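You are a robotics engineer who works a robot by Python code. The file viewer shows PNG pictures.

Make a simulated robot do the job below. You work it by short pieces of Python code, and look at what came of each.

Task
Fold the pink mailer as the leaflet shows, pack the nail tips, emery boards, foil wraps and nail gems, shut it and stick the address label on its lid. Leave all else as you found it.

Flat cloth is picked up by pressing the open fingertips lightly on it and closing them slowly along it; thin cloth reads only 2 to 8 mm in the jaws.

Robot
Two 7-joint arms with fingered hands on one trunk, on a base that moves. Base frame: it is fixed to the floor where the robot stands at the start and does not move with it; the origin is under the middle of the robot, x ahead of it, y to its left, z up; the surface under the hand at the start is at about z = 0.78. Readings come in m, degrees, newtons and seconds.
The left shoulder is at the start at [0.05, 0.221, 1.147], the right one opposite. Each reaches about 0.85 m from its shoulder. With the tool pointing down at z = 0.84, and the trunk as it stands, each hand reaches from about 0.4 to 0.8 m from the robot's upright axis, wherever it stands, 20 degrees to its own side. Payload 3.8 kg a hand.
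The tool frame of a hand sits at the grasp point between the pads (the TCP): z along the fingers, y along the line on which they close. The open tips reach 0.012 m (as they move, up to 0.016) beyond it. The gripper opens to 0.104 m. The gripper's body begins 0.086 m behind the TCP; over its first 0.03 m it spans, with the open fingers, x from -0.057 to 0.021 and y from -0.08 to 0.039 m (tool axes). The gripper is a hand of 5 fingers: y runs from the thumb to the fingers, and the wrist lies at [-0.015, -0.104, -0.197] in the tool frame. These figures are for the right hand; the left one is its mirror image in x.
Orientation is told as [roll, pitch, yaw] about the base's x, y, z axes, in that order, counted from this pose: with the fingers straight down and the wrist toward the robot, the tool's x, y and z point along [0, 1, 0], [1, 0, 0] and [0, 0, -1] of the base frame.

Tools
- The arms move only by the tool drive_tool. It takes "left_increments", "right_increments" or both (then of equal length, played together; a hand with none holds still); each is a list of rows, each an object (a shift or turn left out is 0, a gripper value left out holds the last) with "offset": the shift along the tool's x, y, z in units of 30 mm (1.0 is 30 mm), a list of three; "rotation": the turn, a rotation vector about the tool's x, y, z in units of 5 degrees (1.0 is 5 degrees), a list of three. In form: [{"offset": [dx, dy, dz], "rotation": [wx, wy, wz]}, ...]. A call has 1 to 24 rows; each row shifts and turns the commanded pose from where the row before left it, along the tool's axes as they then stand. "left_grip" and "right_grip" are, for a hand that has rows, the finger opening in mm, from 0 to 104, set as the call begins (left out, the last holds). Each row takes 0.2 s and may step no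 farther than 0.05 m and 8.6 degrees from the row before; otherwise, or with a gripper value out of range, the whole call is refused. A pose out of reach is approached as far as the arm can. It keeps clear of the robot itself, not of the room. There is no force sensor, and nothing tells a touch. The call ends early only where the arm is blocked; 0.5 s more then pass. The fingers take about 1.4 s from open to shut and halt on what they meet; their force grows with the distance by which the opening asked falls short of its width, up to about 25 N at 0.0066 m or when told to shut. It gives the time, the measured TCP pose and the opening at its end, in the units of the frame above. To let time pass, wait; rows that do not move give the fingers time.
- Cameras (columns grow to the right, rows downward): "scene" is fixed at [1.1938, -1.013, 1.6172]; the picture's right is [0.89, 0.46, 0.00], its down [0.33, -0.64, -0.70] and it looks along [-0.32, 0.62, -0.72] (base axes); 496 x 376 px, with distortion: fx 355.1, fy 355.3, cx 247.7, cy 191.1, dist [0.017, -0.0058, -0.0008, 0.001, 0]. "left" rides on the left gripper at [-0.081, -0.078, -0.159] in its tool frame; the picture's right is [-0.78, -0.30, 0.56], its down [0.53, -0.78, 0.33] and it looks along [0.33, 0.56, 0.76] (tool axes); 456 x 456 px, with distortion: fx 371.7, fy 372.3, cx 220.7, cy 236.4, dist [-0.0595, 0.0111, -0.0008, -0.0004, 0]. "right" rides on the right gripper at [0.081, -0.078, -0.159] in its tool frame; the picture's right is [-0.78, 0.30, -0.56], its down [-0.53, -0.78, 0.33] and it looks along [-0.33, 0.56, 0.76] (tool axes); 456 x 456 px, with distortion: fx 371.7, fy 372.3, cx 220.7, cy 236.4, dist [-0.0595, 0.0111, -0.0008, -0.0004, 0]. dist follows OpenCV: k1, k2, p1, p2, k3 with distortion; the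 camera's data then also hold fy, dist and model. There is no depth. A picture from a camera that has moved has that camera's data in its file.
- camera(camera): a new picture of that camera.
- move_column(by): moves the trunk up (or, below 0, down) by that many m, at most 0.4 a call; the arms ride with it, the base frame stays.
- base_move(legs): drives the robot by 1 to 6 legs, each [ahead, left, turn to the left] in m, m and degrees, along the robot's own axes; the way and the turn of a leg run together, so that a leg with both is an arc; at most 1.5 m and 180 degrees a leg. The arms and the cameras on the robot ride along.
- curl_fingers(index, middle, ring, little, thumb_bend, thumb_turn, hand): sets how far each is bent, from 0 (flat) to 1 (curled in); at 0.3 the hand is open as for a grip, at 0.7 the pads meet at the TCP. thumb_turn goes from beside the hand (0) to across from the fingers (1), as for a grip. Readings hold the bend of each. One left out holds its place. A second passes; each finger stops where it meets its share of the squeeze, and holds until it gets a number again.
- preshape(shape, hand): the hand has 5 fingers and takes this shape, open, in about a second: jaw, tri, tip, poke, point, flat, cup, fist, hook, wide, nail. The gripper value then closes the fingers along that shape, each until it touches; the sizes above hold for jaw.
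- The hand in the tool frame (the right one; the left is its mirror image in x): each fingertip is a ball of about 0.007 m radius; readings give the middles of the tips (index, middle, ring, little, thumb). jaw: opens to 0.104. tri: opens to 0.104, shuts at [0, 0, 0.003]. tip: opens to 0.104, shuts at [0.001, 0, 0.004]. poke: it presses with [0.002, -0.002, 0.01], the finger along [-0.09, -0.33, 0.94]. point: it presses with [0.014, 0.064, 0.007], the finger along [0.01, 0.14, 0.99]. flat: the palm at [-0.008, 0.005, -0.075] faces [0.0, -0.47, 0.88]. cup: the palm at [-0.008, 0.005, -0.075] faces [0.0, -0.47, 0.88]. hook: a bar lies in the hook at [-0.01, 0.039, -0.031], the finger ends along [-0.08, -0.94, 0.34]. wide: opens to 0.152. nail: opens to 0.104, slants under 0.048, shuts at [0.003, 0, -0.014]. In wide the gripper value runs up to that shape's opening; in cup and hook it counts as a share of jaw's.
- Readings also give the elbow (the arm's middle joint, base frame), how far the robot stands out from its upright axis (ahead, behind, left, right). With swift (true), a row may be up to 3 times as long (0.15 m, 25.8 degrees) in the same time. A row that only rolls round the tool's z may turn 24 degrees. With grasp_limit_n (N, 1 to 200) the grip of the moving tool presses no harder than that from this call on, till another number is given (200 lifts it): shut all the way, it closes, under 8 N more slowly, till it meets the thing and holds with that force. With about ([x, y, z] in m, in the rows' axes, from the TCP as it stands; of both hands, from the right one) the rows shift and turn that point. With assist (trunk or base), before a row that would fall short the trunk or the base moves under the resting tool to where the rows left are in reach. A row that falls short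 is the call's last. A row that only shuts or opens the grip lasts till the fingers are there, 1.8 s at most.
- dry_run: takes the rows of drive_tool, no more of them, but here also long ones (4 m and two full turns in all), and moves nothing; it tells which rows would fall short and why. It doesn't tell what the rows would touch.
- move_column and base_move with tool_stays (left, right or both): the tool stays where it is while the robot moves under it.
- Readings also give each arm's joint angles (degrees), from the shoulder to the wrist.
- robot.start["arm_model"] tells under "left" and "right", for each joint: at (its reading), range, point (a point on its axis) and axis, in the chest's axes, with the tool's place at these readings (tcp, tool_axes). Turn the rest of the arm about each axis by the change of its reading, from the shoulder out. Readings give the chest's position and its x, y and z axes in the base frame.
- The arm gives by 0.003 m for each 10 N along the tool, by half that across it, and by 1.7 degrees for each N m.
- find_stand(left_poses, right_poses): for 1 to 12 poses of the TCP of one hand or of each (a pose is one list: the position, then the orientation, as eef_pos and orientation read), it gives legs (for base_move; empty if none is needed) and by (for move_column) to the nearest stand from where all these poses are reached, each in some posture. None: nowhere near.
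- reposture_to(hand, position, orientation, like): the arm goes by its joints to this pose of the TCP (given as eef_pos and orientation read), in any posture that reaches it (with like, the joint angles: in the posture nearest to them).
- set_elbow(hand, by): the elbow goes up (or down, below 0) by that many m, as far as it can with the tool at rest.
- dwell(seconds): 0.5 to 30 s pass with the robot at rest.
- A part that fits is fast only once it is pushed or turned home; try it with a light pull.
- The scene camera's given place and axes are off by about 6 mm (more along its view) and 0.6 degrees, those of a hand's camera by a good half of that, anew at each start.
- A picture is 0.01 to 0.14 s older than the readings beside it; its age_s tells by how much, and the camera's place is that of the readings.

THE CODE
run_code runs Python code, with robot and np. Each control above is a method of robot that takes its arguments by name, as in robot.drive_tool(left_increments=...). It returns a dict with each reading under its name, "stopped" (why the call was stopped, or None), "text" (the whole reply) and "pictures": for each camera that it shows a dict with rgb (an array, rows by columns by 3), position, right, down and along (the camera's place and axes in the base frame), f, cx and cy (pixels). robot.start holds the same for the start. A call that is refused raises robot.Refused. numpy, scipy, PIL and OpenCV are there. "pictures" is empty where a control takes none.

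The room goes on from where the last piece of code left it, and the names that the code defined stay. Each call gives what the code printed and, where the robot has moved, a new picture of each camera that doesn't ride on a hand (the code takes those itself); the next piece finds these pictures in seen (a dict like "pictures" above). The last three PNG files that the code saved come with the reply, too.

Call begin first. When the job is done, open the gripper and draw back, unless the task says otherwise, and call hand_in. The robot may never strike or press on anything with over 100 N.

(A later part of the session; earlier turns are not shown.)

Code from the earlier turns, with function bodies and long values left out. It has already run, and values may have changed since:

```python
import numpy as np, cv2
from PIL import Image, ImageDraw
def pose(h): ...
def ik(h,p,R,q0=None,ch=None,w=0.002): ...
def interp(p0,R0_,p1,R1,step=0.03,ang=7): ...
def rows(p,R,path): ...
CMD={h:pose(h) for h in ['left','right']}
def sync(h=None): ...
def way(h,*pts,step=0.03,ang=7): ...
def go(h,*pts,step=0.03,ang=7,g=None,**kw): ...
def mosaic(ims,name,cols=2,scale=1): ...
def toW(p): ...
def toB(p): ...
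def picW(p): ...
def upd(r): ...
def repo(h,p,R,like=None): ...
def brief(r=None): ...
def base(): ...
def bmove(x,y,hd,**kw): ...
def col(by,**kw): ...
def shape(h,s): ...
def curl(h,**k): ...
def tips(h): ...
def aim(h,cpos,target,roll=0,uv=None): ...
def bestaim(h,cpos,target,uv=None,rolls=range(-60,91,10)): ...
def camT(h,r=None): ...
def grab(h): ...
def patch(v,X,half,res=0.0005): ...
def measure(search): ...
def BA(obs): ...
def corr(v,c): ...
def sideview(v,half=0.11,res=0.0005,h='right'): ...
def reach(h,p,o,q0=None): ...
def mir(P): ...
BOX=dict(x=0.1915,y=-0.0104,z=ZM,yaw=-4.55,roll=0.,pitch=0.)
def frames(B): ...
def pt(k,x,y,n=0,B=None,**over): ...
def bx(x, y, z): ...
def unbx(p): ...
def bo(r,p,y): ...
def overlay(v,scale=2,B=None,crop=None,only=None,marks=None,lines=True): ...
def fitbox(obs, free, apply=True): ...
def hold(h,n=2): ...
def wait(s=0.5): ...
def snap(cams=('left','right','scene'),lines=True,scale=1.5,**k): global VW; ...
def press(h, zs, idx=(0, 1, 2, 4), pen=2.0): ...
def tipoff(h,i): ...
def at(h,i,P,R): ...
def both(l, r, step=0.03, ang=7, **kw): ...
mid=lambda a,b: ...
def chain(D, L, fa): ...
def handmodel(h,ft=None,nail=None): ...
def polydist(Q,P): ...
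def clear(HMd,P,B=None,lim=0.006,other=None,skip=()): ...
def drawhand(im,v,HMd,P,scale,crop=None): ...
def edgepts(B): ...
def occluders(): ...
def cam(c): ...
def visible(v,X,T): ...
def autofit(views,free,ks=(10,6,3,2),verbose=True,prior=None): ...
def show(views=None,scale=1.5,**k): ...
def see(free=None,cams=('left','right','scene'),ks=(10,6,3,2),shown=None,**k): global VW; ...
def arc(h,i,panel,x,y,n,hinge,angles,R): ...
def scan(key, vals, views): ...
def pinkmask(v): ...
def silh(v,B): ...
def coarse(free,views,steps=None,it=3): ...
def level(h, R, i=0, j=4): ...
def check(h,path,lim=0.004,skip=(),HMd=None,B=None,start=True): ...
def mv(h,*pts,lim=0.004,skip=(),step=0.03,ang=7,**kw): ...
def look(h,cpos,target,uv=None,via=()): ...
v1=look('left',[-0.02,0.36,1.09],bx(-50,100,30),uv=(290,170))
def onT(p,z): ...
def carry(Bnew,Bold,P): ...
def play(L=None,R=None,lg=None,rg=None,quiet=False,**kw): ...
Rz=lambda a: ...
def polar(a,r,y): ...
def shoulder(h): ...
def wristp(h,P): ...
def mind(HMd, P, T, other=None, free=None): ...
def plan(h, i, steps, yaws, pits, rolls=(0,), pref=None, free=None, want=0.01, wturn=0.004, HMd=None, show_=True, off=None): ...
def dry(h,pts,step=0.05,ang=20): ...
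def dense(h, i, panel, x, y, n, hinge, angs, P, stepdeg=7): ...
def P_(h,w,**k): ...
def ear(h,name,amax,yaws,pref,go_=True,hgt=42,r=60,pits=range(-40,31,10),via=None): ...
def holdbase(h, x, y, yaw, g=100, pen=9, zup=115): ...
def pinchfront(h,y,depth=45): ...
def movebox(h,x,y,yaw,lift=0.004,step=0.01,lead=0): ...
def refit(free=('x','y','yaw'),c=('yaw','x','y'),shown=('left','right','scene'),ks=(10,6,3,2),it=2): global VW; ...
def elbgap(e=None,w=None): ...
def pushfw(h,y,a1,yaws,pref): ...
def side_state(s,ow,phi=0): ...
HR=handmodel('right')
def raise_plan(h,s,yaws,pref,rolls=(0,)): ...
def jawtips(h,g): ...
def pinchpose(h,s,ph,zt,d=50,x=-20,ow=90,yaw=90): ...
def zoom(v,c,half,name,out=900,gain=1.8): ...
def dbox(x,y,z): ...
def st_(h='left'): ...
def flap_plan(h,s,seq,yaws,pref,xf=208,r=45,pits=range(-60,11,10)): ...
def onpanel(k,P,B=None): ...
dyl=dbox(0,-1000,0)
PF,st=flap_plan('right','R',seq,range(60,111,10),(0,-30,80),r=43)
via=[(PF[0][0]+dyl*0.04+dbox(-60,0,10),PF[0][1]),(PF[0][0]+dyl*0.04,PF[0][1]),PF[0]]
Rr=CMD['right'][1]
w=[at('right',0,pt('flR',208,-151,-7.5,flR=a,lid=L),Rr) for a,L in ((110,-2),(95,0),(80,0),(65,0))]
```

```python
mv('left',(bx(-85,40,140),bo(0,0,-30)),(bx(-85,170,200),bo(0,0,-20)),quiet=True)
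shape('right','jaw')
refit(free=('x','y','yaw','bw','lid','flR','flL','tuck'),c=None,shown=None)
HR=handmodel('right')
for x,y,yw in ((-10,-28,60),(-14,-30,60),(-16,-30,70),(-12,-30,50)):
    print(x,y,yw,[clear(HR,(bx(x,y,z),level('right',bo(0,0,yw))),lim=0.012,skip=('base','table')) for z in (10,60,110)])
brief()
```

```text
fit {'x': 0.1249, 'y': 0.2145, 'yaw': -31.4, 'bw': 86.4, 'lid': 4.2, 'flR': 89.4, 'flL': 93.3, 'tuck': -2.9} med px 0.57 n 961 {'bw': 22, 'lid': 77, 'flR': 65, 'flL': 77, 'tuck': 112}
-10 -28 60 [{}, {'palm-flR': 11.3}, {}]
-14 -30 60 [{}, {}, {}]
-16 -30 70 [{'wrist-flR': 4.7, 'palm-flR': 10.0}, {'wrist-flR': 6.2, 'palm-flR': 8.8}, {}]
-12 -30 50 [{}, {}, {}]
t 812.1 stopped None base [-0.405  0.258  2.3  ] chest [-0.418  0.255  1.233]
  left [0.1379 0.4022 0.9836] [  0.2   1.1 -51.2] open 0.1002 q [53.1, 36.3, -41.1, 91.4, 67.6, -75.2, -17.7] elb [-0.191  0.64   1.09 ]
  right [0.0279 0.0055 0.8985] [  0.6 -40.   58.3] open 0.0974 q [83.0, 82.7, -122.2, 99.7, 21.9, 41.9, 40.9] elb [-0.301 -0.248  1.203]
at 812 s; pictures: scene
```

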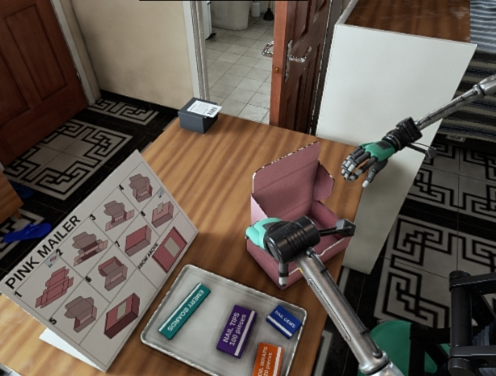

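```python
BOX.update(bw=89,lid=0,tuck=1,flR=91)
mv('right',(bx(-70,-150,135),bo(0,-15,65)),(bx(-45,-60,125),bo(0,0,60)),quiet=True)
holdbase('right',-14,-35,62,pen=11,zup=115)
refit(free=('x','y','yaw','lid','flR','flL','tuck'),c=None)
TS=[(0,0,-15),(15,3,-28),(30,4,-40),(45,3,-52),(60,2,-63),(75,0,-73),(90,0,-82),(102,0,-86)]
def tuckpose(th,L,p,y=25,r=52): return (pt('tuck',298.5+r,y,0,tuck=th,lid=L),bo(0,p,0))
ft=np.array([[0.006,0.009,0.004],[-0.011,0.009,0.004],[-0.027,0.010,0],[-0.042,0.012,-0.012],[0,-0.009,0.003]])*[-1,1,1]
HLs=handmodel('left',ft); oth=(handmodel('right'),pose('right')); q=None
for th,L,p in TS:
    P=tuckpose(th,L,p); q,e,a,pts=ik('left',*P,q0=q)
    print(th,np.round(q),round(e,3),round(a,1),np.round(pts[3],2),clear(HLs,P,dict(BOX,tuck=th,lid=L),lim=0.008,other=oth))
```

```text
right pressed: err mm [2.3 0.7 9.1] tips z [11.6 10.9 14.1 32.8  9.5]
fit {'x': 0.1256, 'y': 0.2157, 'yaw': -31.2, 'lid': -0.1, 'flR': 86.9, 'flL': 93.1, 'tuck': -1.1} med px 0.49 n 567 {'lid': 73, 'flR': 24, 'flL': 51, 'tuck': 63}
0 [ 62.   8. -48.  81.  33. -66.  18.] 0.0 0.0 [-0.13  0.5   1.1 ] {'t3-tuck': -1.0, 'r3-tuck': 1.1, 'l3-tuck': -0.3, 'i2-tuck': 6.7, 'i3-tuck': 1.3, 'm3-tuck': 1.3}
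15 [ 50.  15. -46.  96.  24. -55.  22.] 0.0 0.0 [-0.17  0.54  1.05] {'t3-tuck': -0.5, 'r3-tuck': 1.3, 'l3-tuck': 1.0, 'i2-tuck': 7.9, 'i3-tuck': 1.1, 'm3-tuck': 1.1}
30 [ 39.  18. -44. 104.  13. -42.  25.] 0.0 0.0 [-0.21  0.56  1.01] {'t3-tuck': -0.2, 'r3-tuck': 1.4, 'l3-tuck': 1.9, 'i3-tuck': 0.9, 'm3-tuck': 0.9}
45 [ 27.  17. -39. 105.   2. -25.  25.] 0.0 0.0 [-0.25  0.55  0.98] {'t3-tuck': -0.1, 'r3-tuck': 1.5, 'l3-tuck': 2.4, 'i3-tuck': 0.8, 'm3-tuck': 0.8}
60 [ 18.  12. -33. 101.  -4.  -7.  22.] 0.0 0.0 [-0.29  0.52  0.96] {'t3-tuck': 0.1, 'r3-tuck': 1.5, 'l3-tuck': 3.1, 'i3-tuck': 0.6, 'm3-tuck': 0.6}
75 [ 14.   6. -29.  93.  -6.  11.  17.] 0.0 0.0 [-0.31  0.5   0.95] {'t3-tuck': 0.3, 'r3-tuck': 1.5, 'l3-tuck': 3.7, 'i3-tuck': 0.4, 'm3-tuck': 0.4, 'cam-hand': -10.6}
90 [ 14.   2. -27.  83.  -5.  28.  14.] 0.0 0.0 [-0.31  0.48  0.95] {'t3-tuck': 0.5, 'r3-tuck': 1.4, 'l3-tuck': 4.9, 'i3-tuck': -0.1, 'm3-tuck': -0.1, 'cam-hand': -20.5}
102 [ 15.   0. -27.  76.  -5.  37.  13.] 0.0 0.0 [-0.3   0.47  0.95] {'t3-tuck': 0.7, 'r3-tuck': 1.2, 't2-tuck': 6.9, 'l3-tuck': 6.2, 'i3-tuck': -0.8, 'm3-tuck': -0.8, 'cam-hand': -9.5}
at 825 s; pictures: scene, hands.png, sc.png
```

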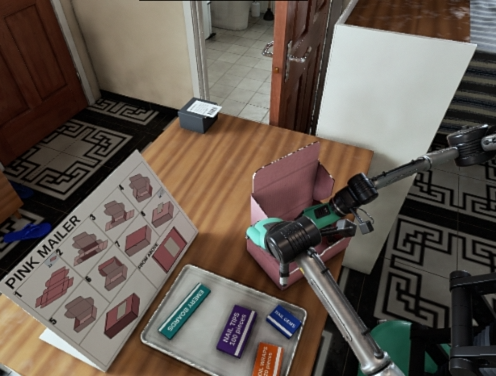

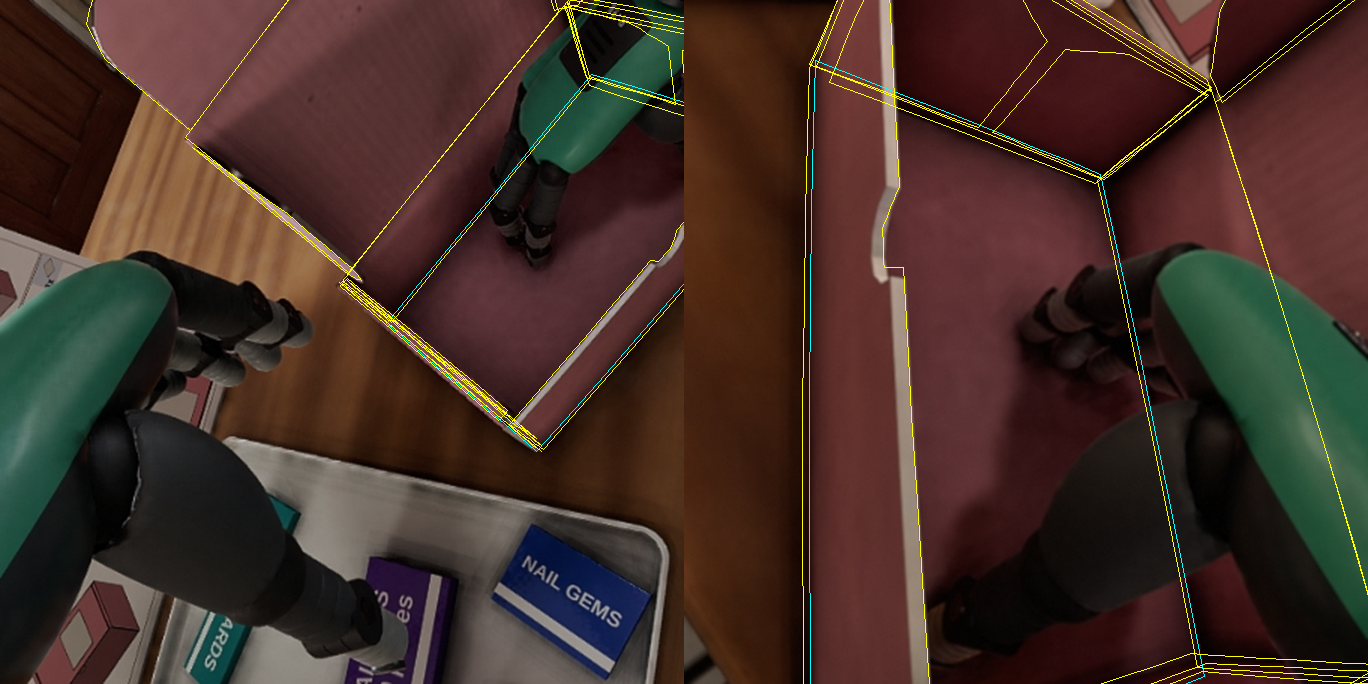

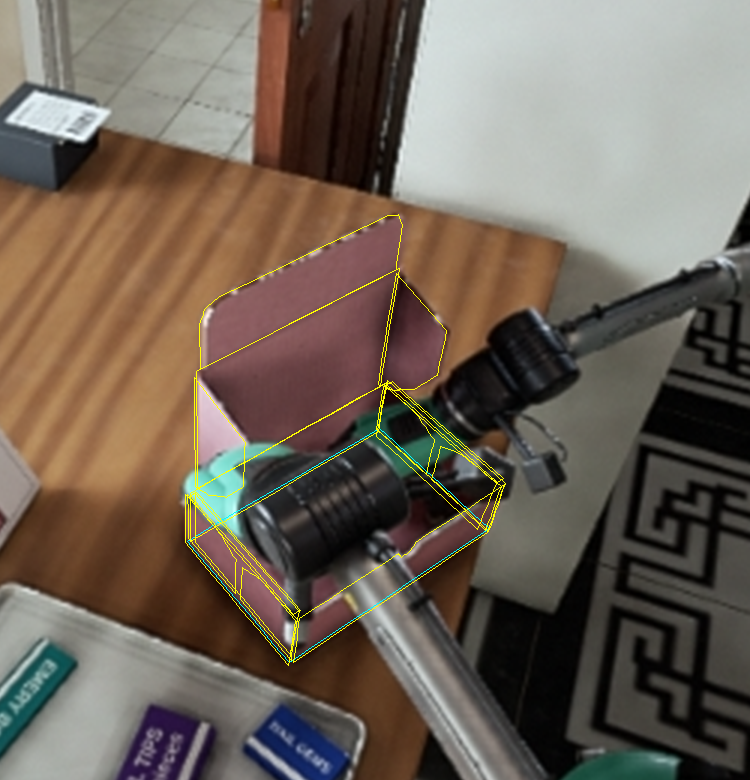

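```python
TS=[(0,0,-15),(15,3,-28),(30,4,-40),(45,3,-52),(60,2,-63),(75,0,-73),(90,0,-82),(102,0,-86)]
def tuckpose(th,L,p,y=62,r=52,yw=0): return (pt('tuck',298.5+r,y,0,tuck=th,lid=L),bo(0,p,yw))
for y in (55,65):
  print(y)
  for th,L,p in TS:
    P=tuckpose(th,L,p,y); 
    print(th,clear(HLs,P,dict(BOX,tuck=th,lid=L),lim=0.025,other=oth,skip=('tuck',)))
```

```text
55
0 {}
15 {}
30 {}
45 {}
60 {}
75 {'cam-hand': 9.3}
90 {'cam-hand': 2.8}
102 {'l3-flL': 21.0, 'r3-flL': 24.3, 'cam-hand': 9.6}
65
0 {}
15 {}
30 {}
45 {}
60 {}
75 {'cam-hand': 17.5}
90 {'cam-hand': 11.9}
102 {'l3-flL': 19.6, 'r3-flL': 17.7, 'cam-hand': 17.7}
at 825 s; pictures: none, as the robot has not moved
```

```python
P_('left',hold('left'),lg=50,quiet=True); wait(0.7)
TP=[tuckpose(th,L,p,65) for th,L,p in TS]
up=(TP[0][0]+[0,0,0.045],TP[0][1])
via=[(bx(-40,110,310),bo(0,-15,0)),up]
assert dry('left',via+TP)
mv('left',*via); wait(0.5); sync('left')
refit(free=('x','y','yaw','lid','tuck'),c=None,shown=None)
TP=[tuckpose(th,L,p,65) for th,L,p in TS]
mv('left',TP[0],step=0.012)
P_('left',hold('left',3),lg=0,quiet=True); wait(0.7)
refit(free=('x','y','yaw','lid','tuck'),c=None)
print(onpanel('tuck',tips('left')))
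```

```text
dry: every row is in reach
left at [0.2332 0.2242 1.0975] err mm [ 4.4 -5.  -3.7] deg 1.2 open 0.0496
fit {'x': 0.1252, 'y': 0.2144, 'yaw': -31.1, 'lid': 0.1, 'tuck': -1.7} med px 0.47 n 546 {'lid': 57, 'tuck': 40}
left at [0.2266 0.2303 1.0586] err mm [-1.8  2.3  2.4] deg 0.1 open 0.0496
fit {'x': 0.1255, 'y': 0.2147, 'yaw': -31.1, 'lid': 0.5, 'tuck': -3.9} med px 0.50 n 544 {'lid': 57, 'tuck': 37}
[[350.6  57.9  -2.3]
 [350.1  75.9  -3.2]
 [352.7  92.8  -2.1]
 [363.4 107.    5. ]
 [346.   64.4   8.8]]
at 838 s; pictures: scene, hands.png, sc.png
```

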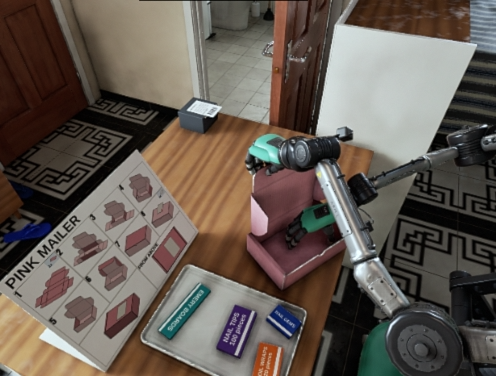

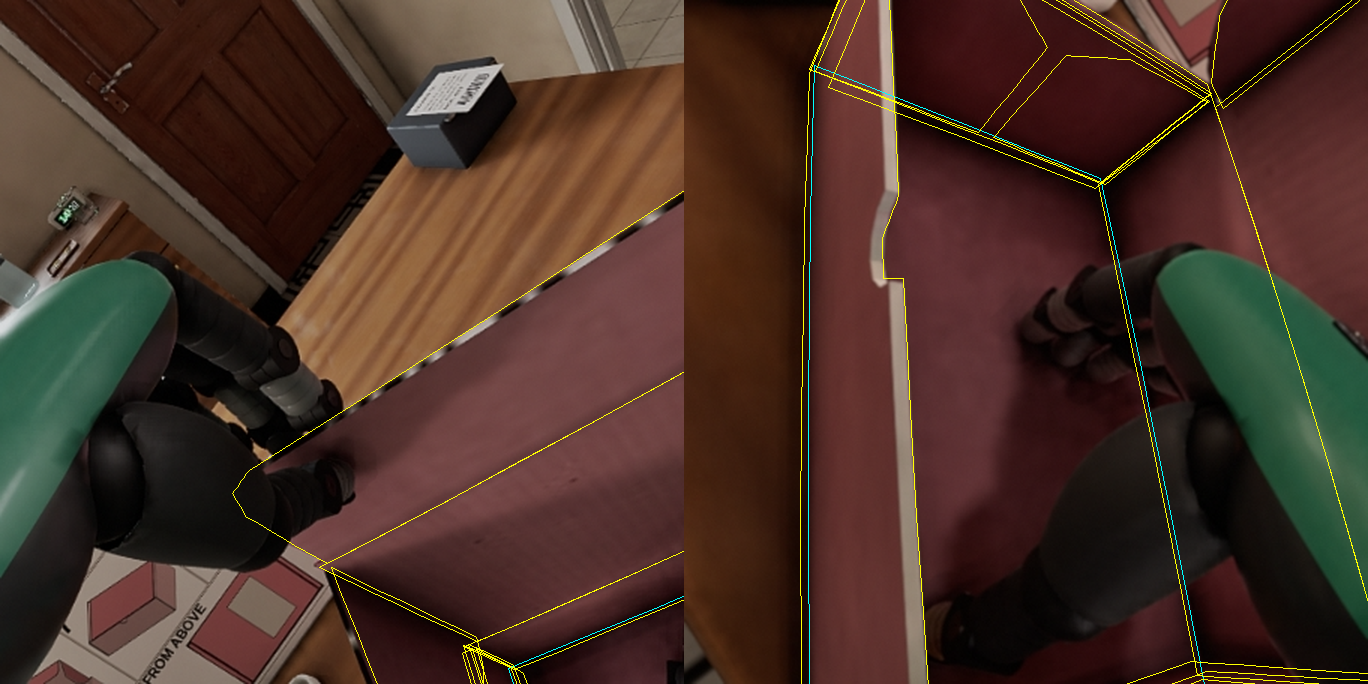

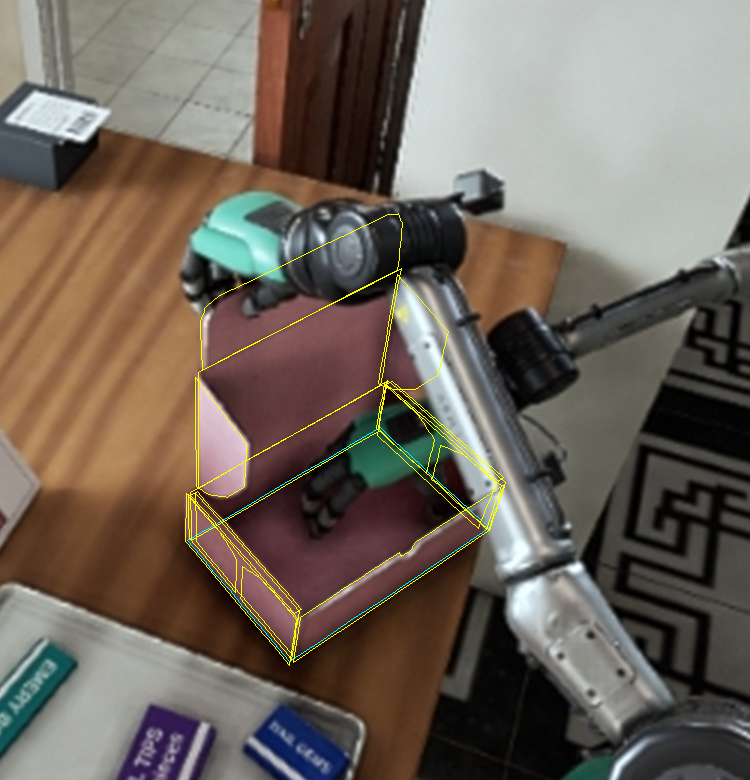

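```python
go('left',*TP[1:3],step=0.006,ang=3); wait(0.5)
BOX.update(tuck=25,lid=5)
refit(free=('x','y','yaw','lid','tuck'),c=('lid','tuck'))
print(onpanel('tuck',tips('left')))
```

```text
left at [0.192  0.2499 1.0529] err mm [-2.5  1.4  5.3] deg 0.4 open 0.0003
fit {'x': 0.1253, 'y': 0.2144, 'yaw': -31.2, 'lid': 11.2, 'tuck': 2.4} med px 0.48 n 522 {'lid': 56, 'tuck': 53}
[[349.5  55.8  -5.4]
 [351.1  75.1  -6. ]
 [353.6  92.   -4.6]
 [363.1 106.2   3.9]
 [344.8  64.5   5.6]]
at 843 s; pictures: scene, hands.png, sc.png
```

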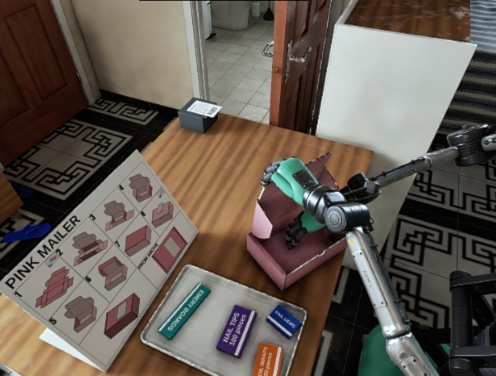

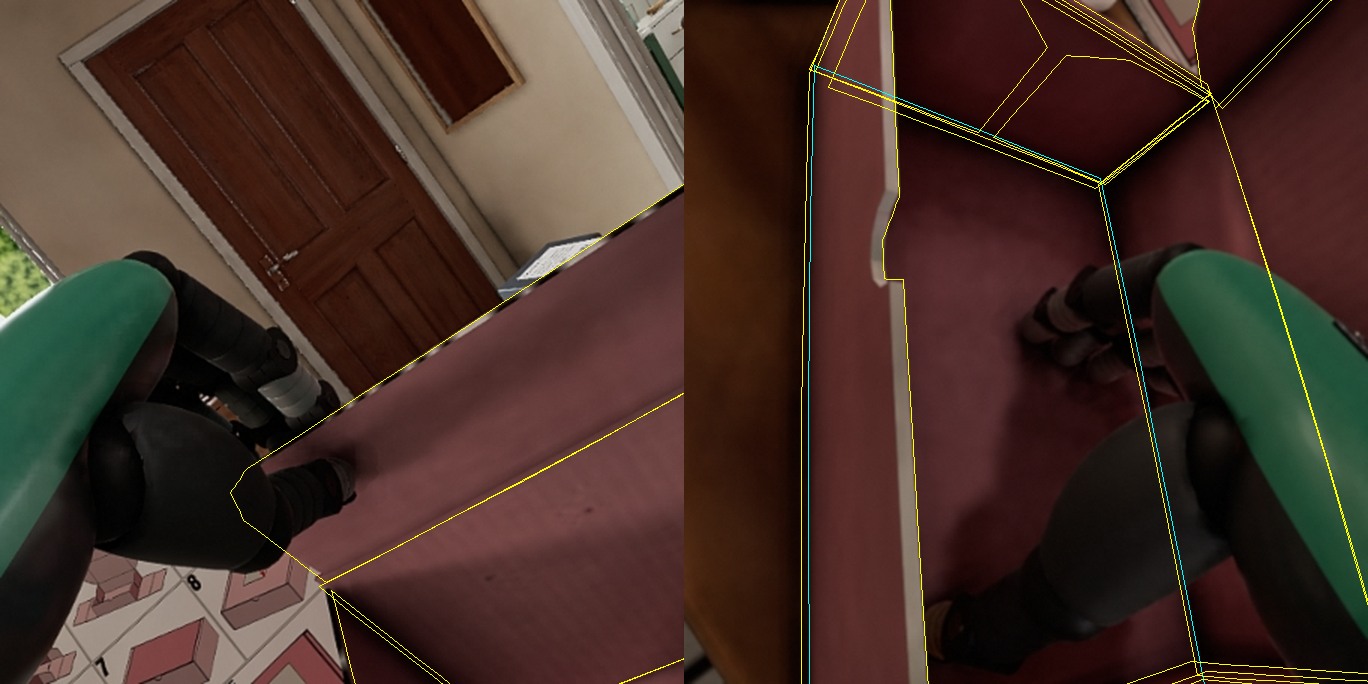

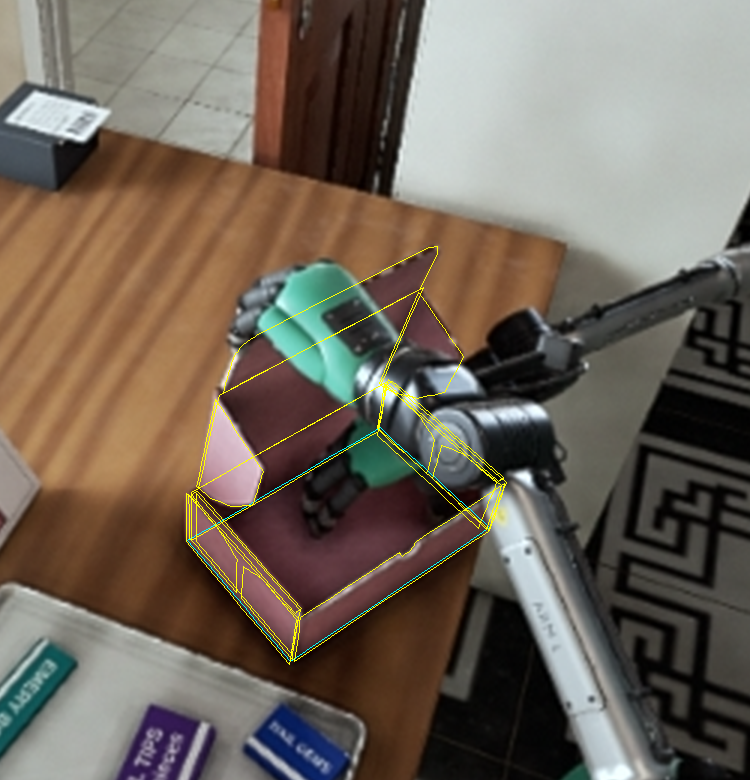

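```python
go('left',tuckpose(42,0,-48,65),step=0.003,ang=2); wait(0.5)
BOX.update(tuck=25,lid=5)
refit(free=('x','y','yaw','lid','tuck'),c=('lid','tuck'))
print(onpanel('tuck',tips('left')))
```

```text
left at [0.1961 0.2479 1.0513] err mm [-2.4  1.9  7.9] deg 0.7 open 0.0003
fit {'x': 0.1252, 'y': 0.2145, 'yaw': -31.2, 'lid': 7.8, 'tuck': 11.1} med px 0.48 n 517 {'lid': 54, 'tuck': 53}
[[348.2  57.   -6. ]
 [349.9  75.5  -6. ]
 [353.1  90.9  -5.3]
 [361.5 106.6   4.5]
 [344.   64.5   5.3]]
at 847 s; pictures: scene, hands.png, sc.png
```

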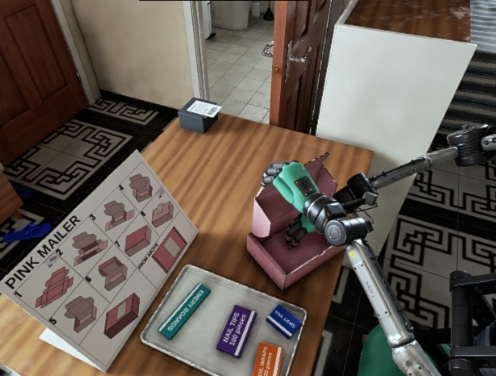

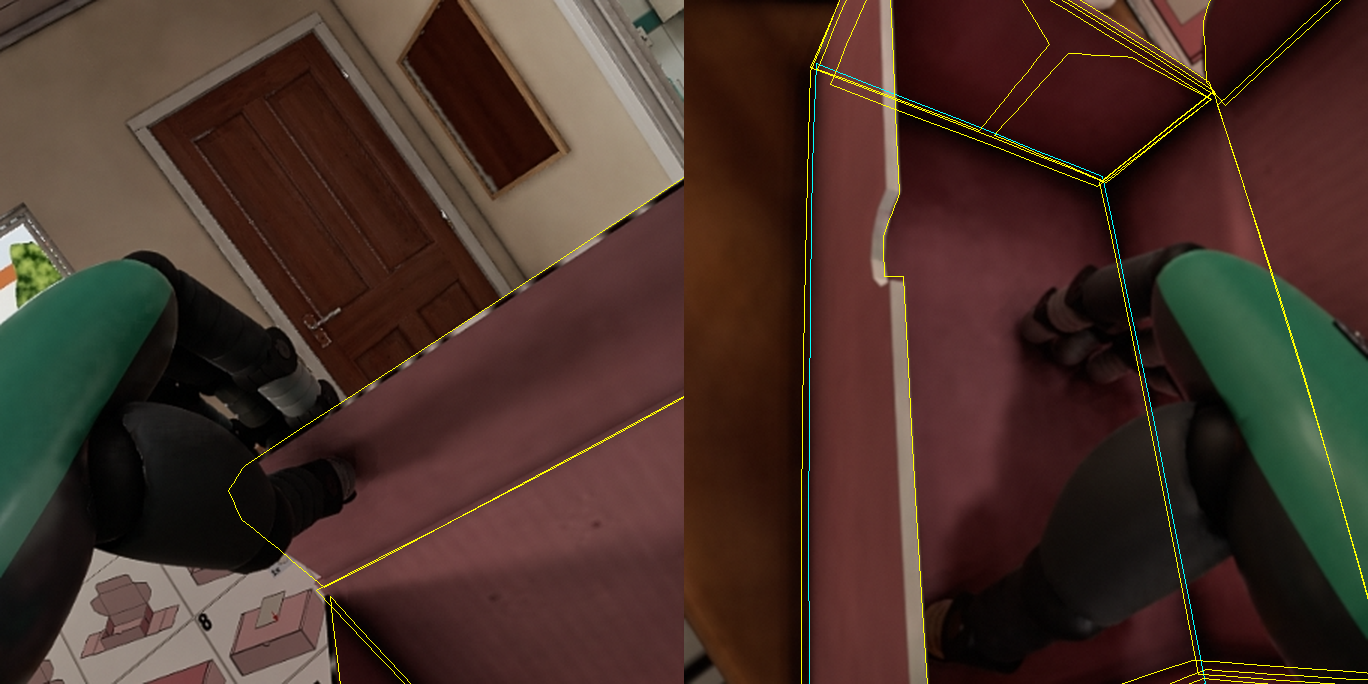

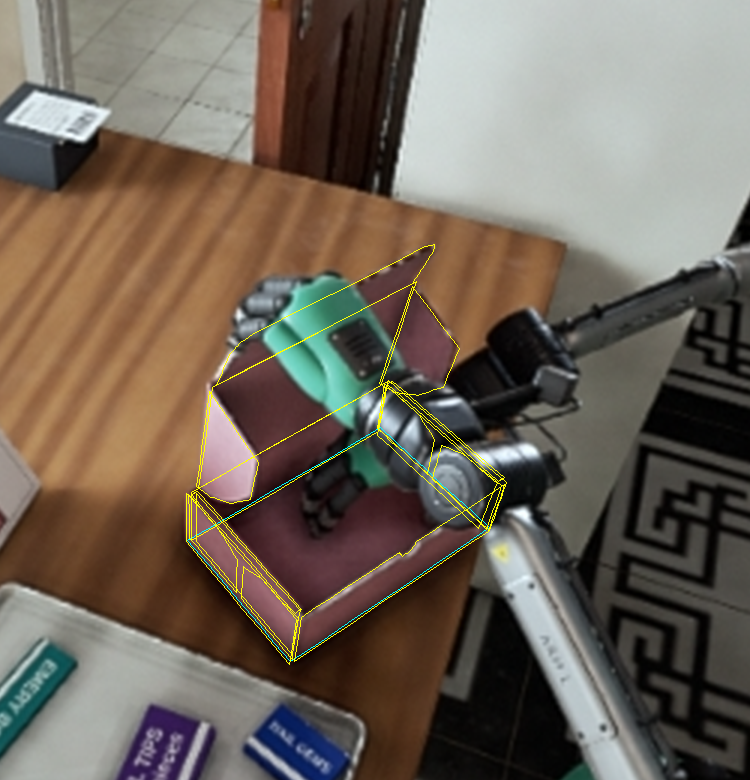

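```python
go('left',tuckpose(56,-3,-64,65),step=0.003,ang=2); wait(0.5)
BOX.update(tuck=40,lid=0)
refit(free=('x','y','yaw','lid','tuck'),c=('lid','tuck'))
print(onpanel('tuck',tips('left')))
```

```text
left at [0.1965 0.2469 1.0436] err mm [-2.7  1.2  7.8] deg 0.9 open 0.0007
fit {'x': 0.1251, 'y': 0.2145, 'yaw': -31.2, 'lid': 2.2, 'tuck': 36.7} med px 0.49 n 571 {'lid': 96, 'tuck': 56}
[[347.5  59.8  -6.5]
 [348.4  73.8  -6.9]
 [351.   91.   -6.3]
 [360.  106.    2.3]
 [344.3  63.6   4.3]]
at 852 s; pictures: scene, hands.png, sc.png
```

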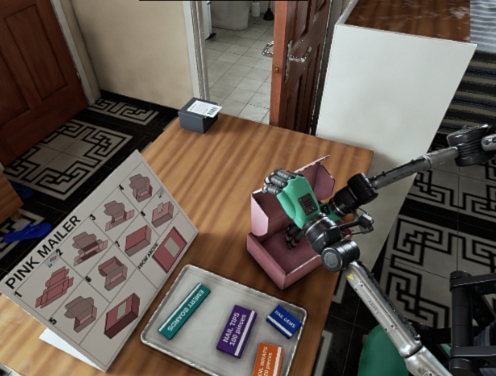

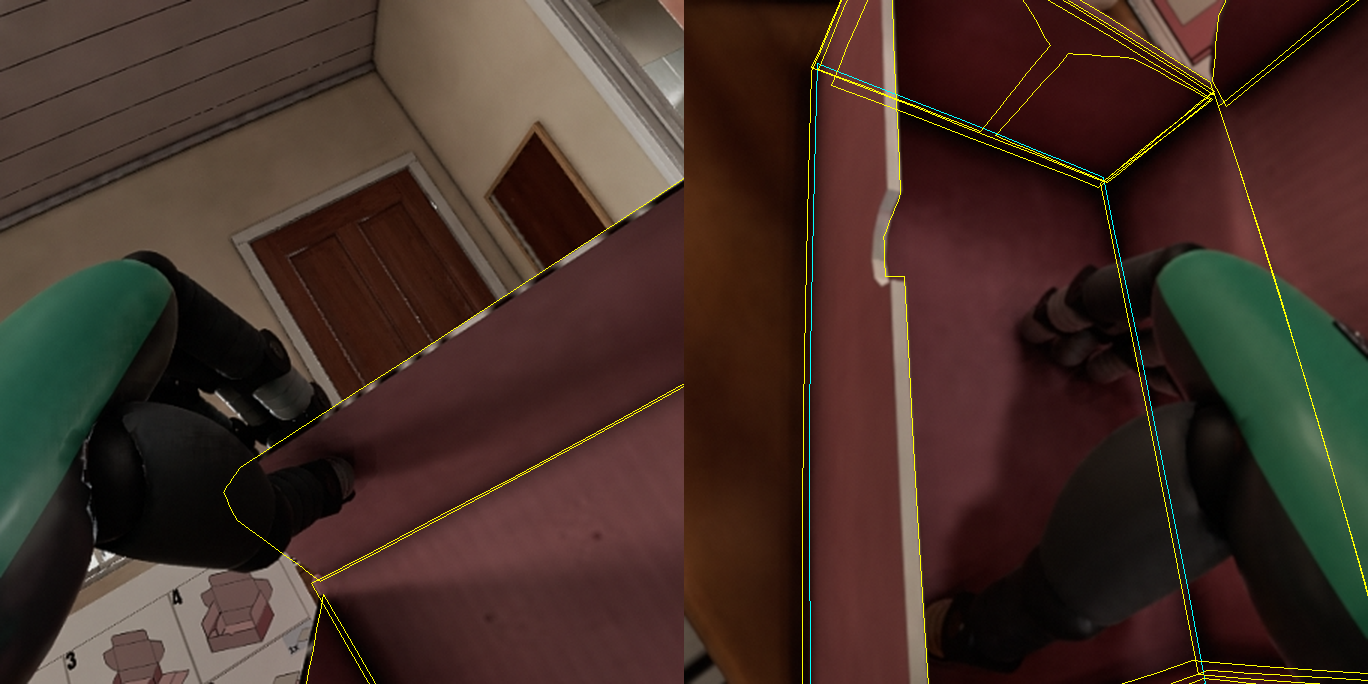

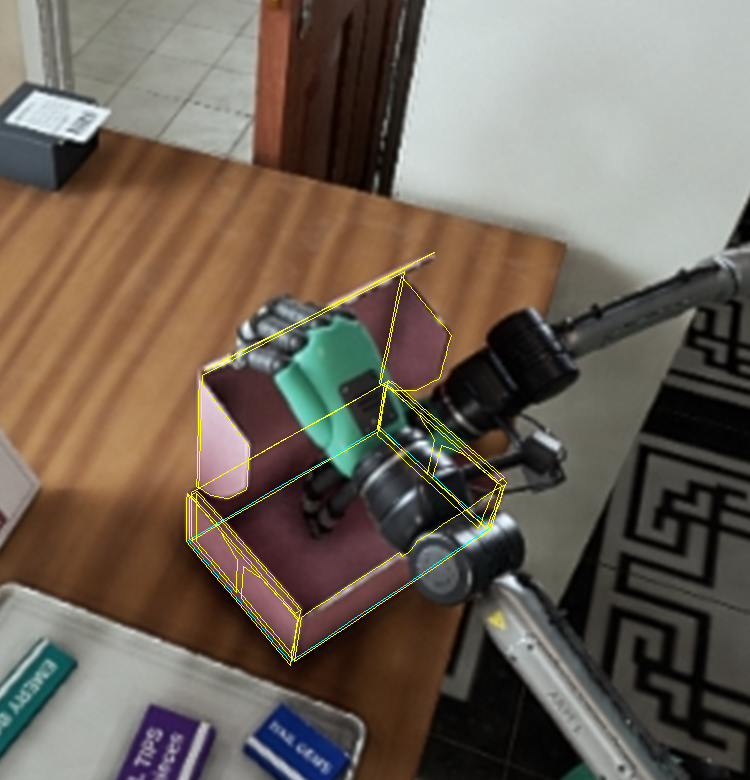

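```python
w=[tuckpose(72,-3,-75,65,r=51),tuckpose(88,-4,-83,65,r=50)]
print(check('left',w,lim=0.015,skip=('tuck',)))
go('left',*w,step=0.004,ang=2); wait(0.5)
BOX.update(tuck=78,lid=-2)
refit(free=('x','y','yaw','lid','tuck'),c=('lid','tuck'))
print(onpanel('tuck',tips('left')))
```

```text
{'cam-hand': (4.0, '5/5')}
left at [0.1907 0.2502 1.0158] err mm [-3.2  1.4  6.1] deg 1.1 open 0.0004
fit {'x': 0.1252, 'y': 0.2151, 'yaw': -31.1, 'lid': -3.3, 'tuck': 81.4} med px 0.49 n 607 {'lid': 114, 'tuck': 60}
[[347.9  57.   -7.5]
 [348.   73.8  -6.6]
 [351.7  90.4  -5.8]
 [362.4 104.3  -1.2]
 [348.1  63.1   6.5]]
at 857 s; pictures: scene, hands.png, sc.png
```

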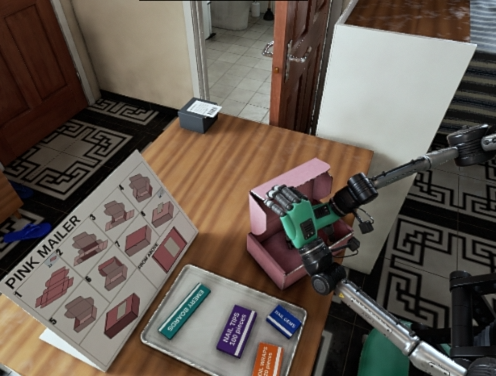

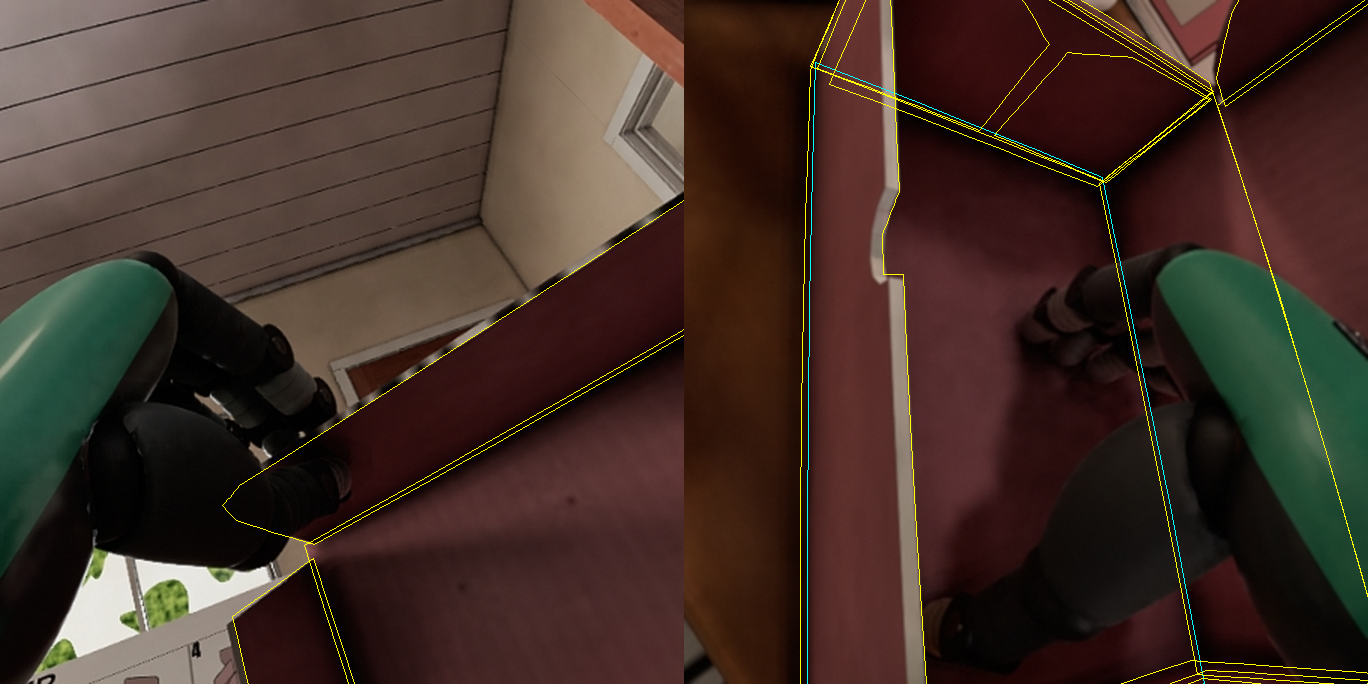

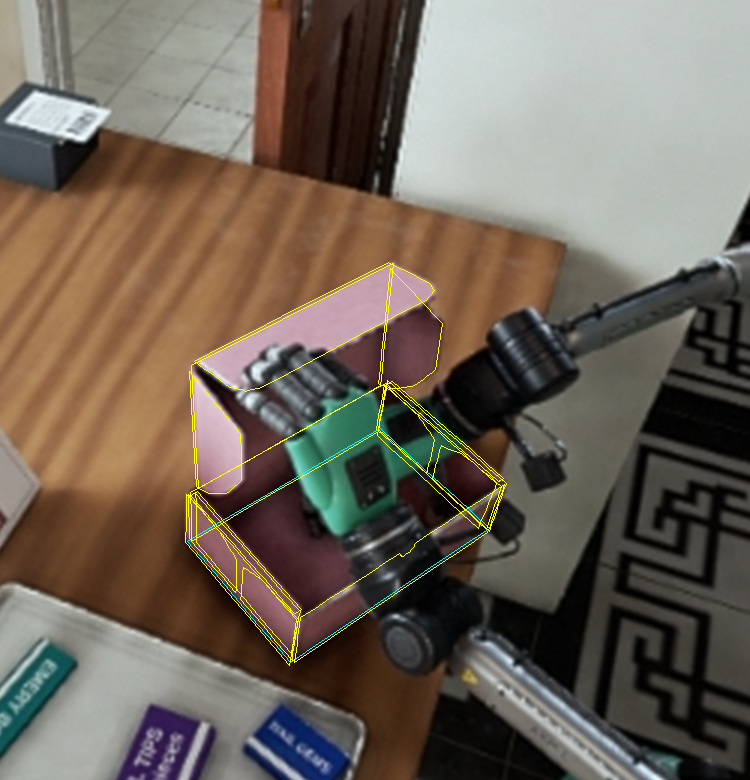

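```python
w=[tuckpose(106,-5,-87,66,r=49)]
print(check('left',w,lim=0.015,skip=('tuck',)))
go('left',*w,step=0.004,ang=2); wait(0.5)
BOX.update(tuck=99,lid=-4)
refit(free=('x','y','yaw','lid','tuck'),c=('lid','tuck'))
print(onpanel('tuck',tips('left')))
```

```text
{'l3-flL': (6.5, '2/2'), 'cam-hand': (9.7, '1/2'), 'r3-flL': (11.5, '2/2')}
left at [0.195  0.2501 0.9993] err mm [-2.9  1.8  4.4] deg 0.4 open 0.0003
fit {'x': 0.125, 'y': 0.2149, 'yaw': -31.1, 'lid': -5.4, 'tuck': 101.3} med px 0.49 n 586 {'lid': 111, 'tuck': 58}
[[347.8  56.6  -4. ]
 [348.7  78.1  -4.4]
 [351.5  93.   -5.7]
 [362.7 107.4  -4.7]
 [349.4  64.6   6.1]]
at 861 s; pictures: scene, hands.png, sc.png
```

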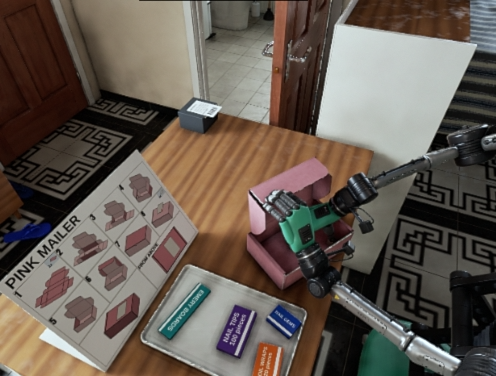

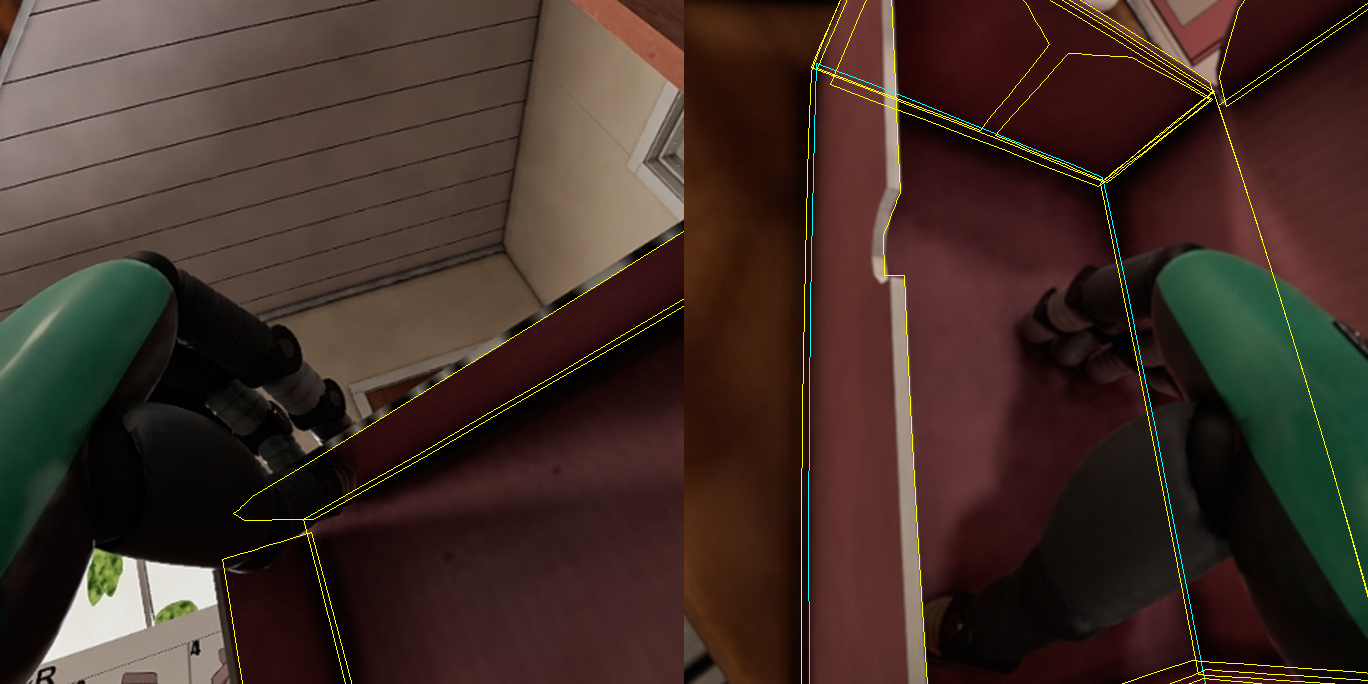

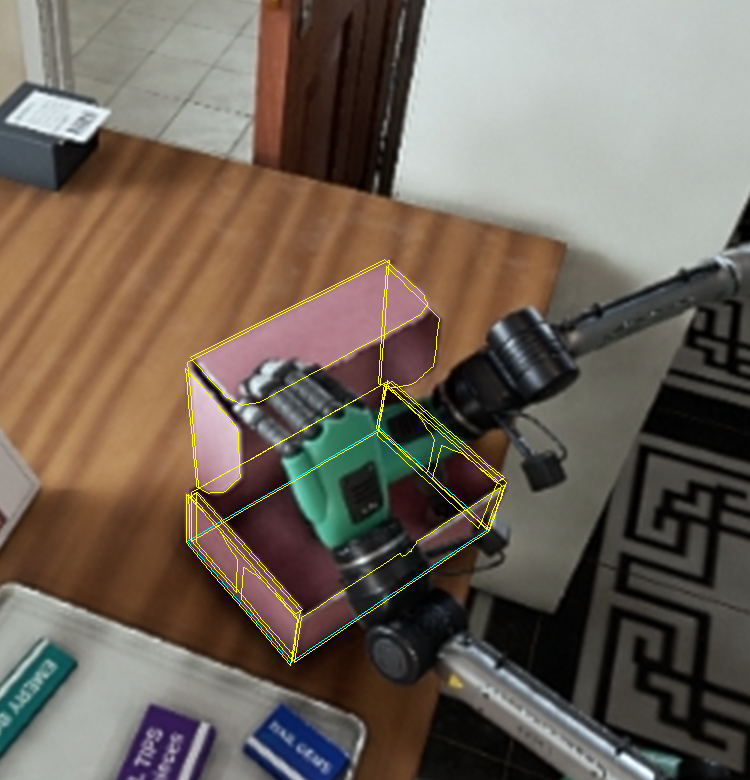

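```python
w=[tuckpose(88,-4,-81,68,r=50),tuckpose(73,-3,-72,66,r=50)]
print(check('left',w,lim=0.015,skip=('tuck',)))
go('left',*w,step=0.005,ang=3)
P_('left',hold('left',3),lg=50,quiet=True); wait(0.6); sync('left')
BOX.update(tuck=70,lid=-3)
refit(free=('x','y','yaw','lid','tuck'),c=('lid','tuck'),shown=None)
mv('left',CMD['left'][0]+dbox(-45,15,20),quiet=True,lim=0.002)
mv('left',(bx(-70,150,260),bo(0,-25,-10)),quiet=True)
refit(free=('x','y','yaw','bw','lid','tuck','flL','flR'),c=None)
```

```text
{'l3-flL': (14.5, '1/5'), 'cam-hand': (6.9, '2/5')}
left at [0.1911 0.2485 1.0232] err mm [-3.5 -1.4  1.5] deg 0.4 open 0.0002
fit {'x': 0.1261, 'y': 0.2142, 'yaw': -31.1, 'lid': -0.5, 'tuck': 72.6} med px 0.49 n 571 {'lid': 91, 'tuck': 60}
fit {'x': 0.1247, 'y': 0.215, 'yaw': -31.3, 'bw': 92.5, 'lid': -7.8, 'tuck': 78.2, 'flL': 92.6, 'flR': 89.2} med px 0.50 n 747 {'bw': 1, 'lid': 132, 'tuck': 85, 'flL': 58, 'flR': 17}
at 874 s; pictures: scene, hands.png, sc.png
```

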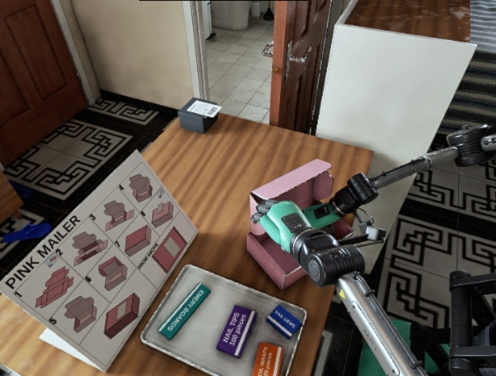

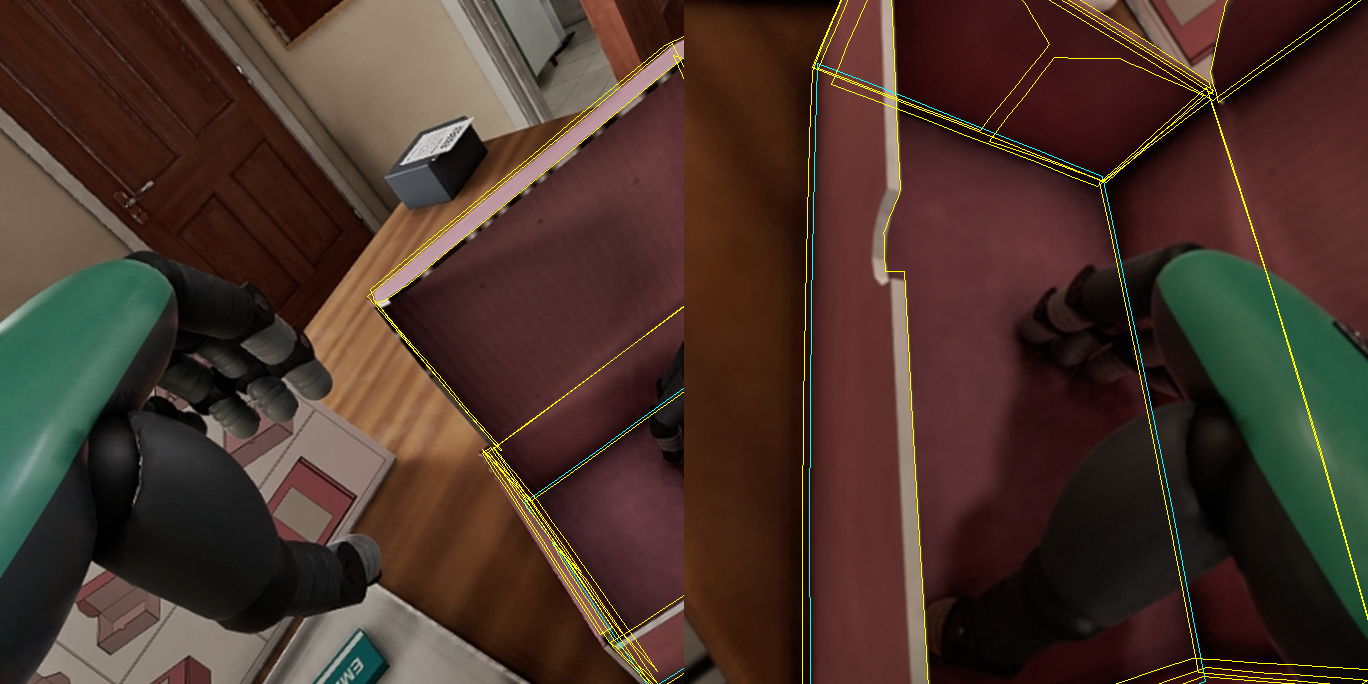

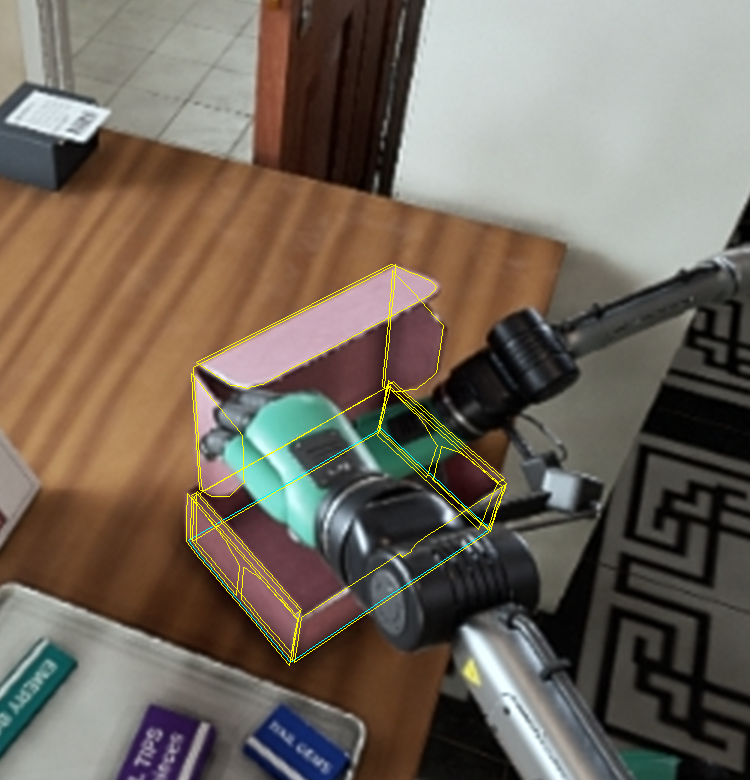

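```python
BOX.update(bw=89,lid=-2,tuck=75,flR=90)
go('right',CMD['right'][0]+[0,0,0.02],step=0.008,quiet=True)
mv('right',bx(-25,-35,100),quiet=True)
mv('right',(bx(-70,-70,130),bo(0,0,60)),(bx(-20,-230,170),bo(0,-10,50)),quiet=True)
P_('left',hold('left'),lg=104,quiet=True)
v1=look('left',np.array([0.06,0.50,1.12]),np.array([0.21,0.53,0.79]),uv=(300,130))
brief()
Image.fromarray(v1['rgb']).resize((912,912),Image.LANCZOS).save('l1.png')
refit(free=('x','y','yaw','bw','lid','tuck','flL','flR'),c=None,shown=('right','scene'))
```

```text
Traceback (most recent call last):
  File "code144", line 4, in <module>
    mv('right',(bx(-70,-70,130),bo(0,0,60)),(bx(-20,-230,170),bo(0,-10,50)),quiet=True)
    ~~^^^^^^^^^^^^^^^^^^^^^^^^^^^^^^^^^^^^^^^^^^^^^^^^^^^^^^^^^^^^^^^^^^^^^^^^^^^^^^^^^
RuntimeError: would touch {'l1-flR': (1.3, '12/24'), 'l2-flR': (-5.6, '13/24'), 'l3-flR': (-4.9, '13/24'), 'r3-flR': (2.9, '14/24'), 'r2-flR': (1.9, '14/24')}
at 879 s; pictures: scene
```

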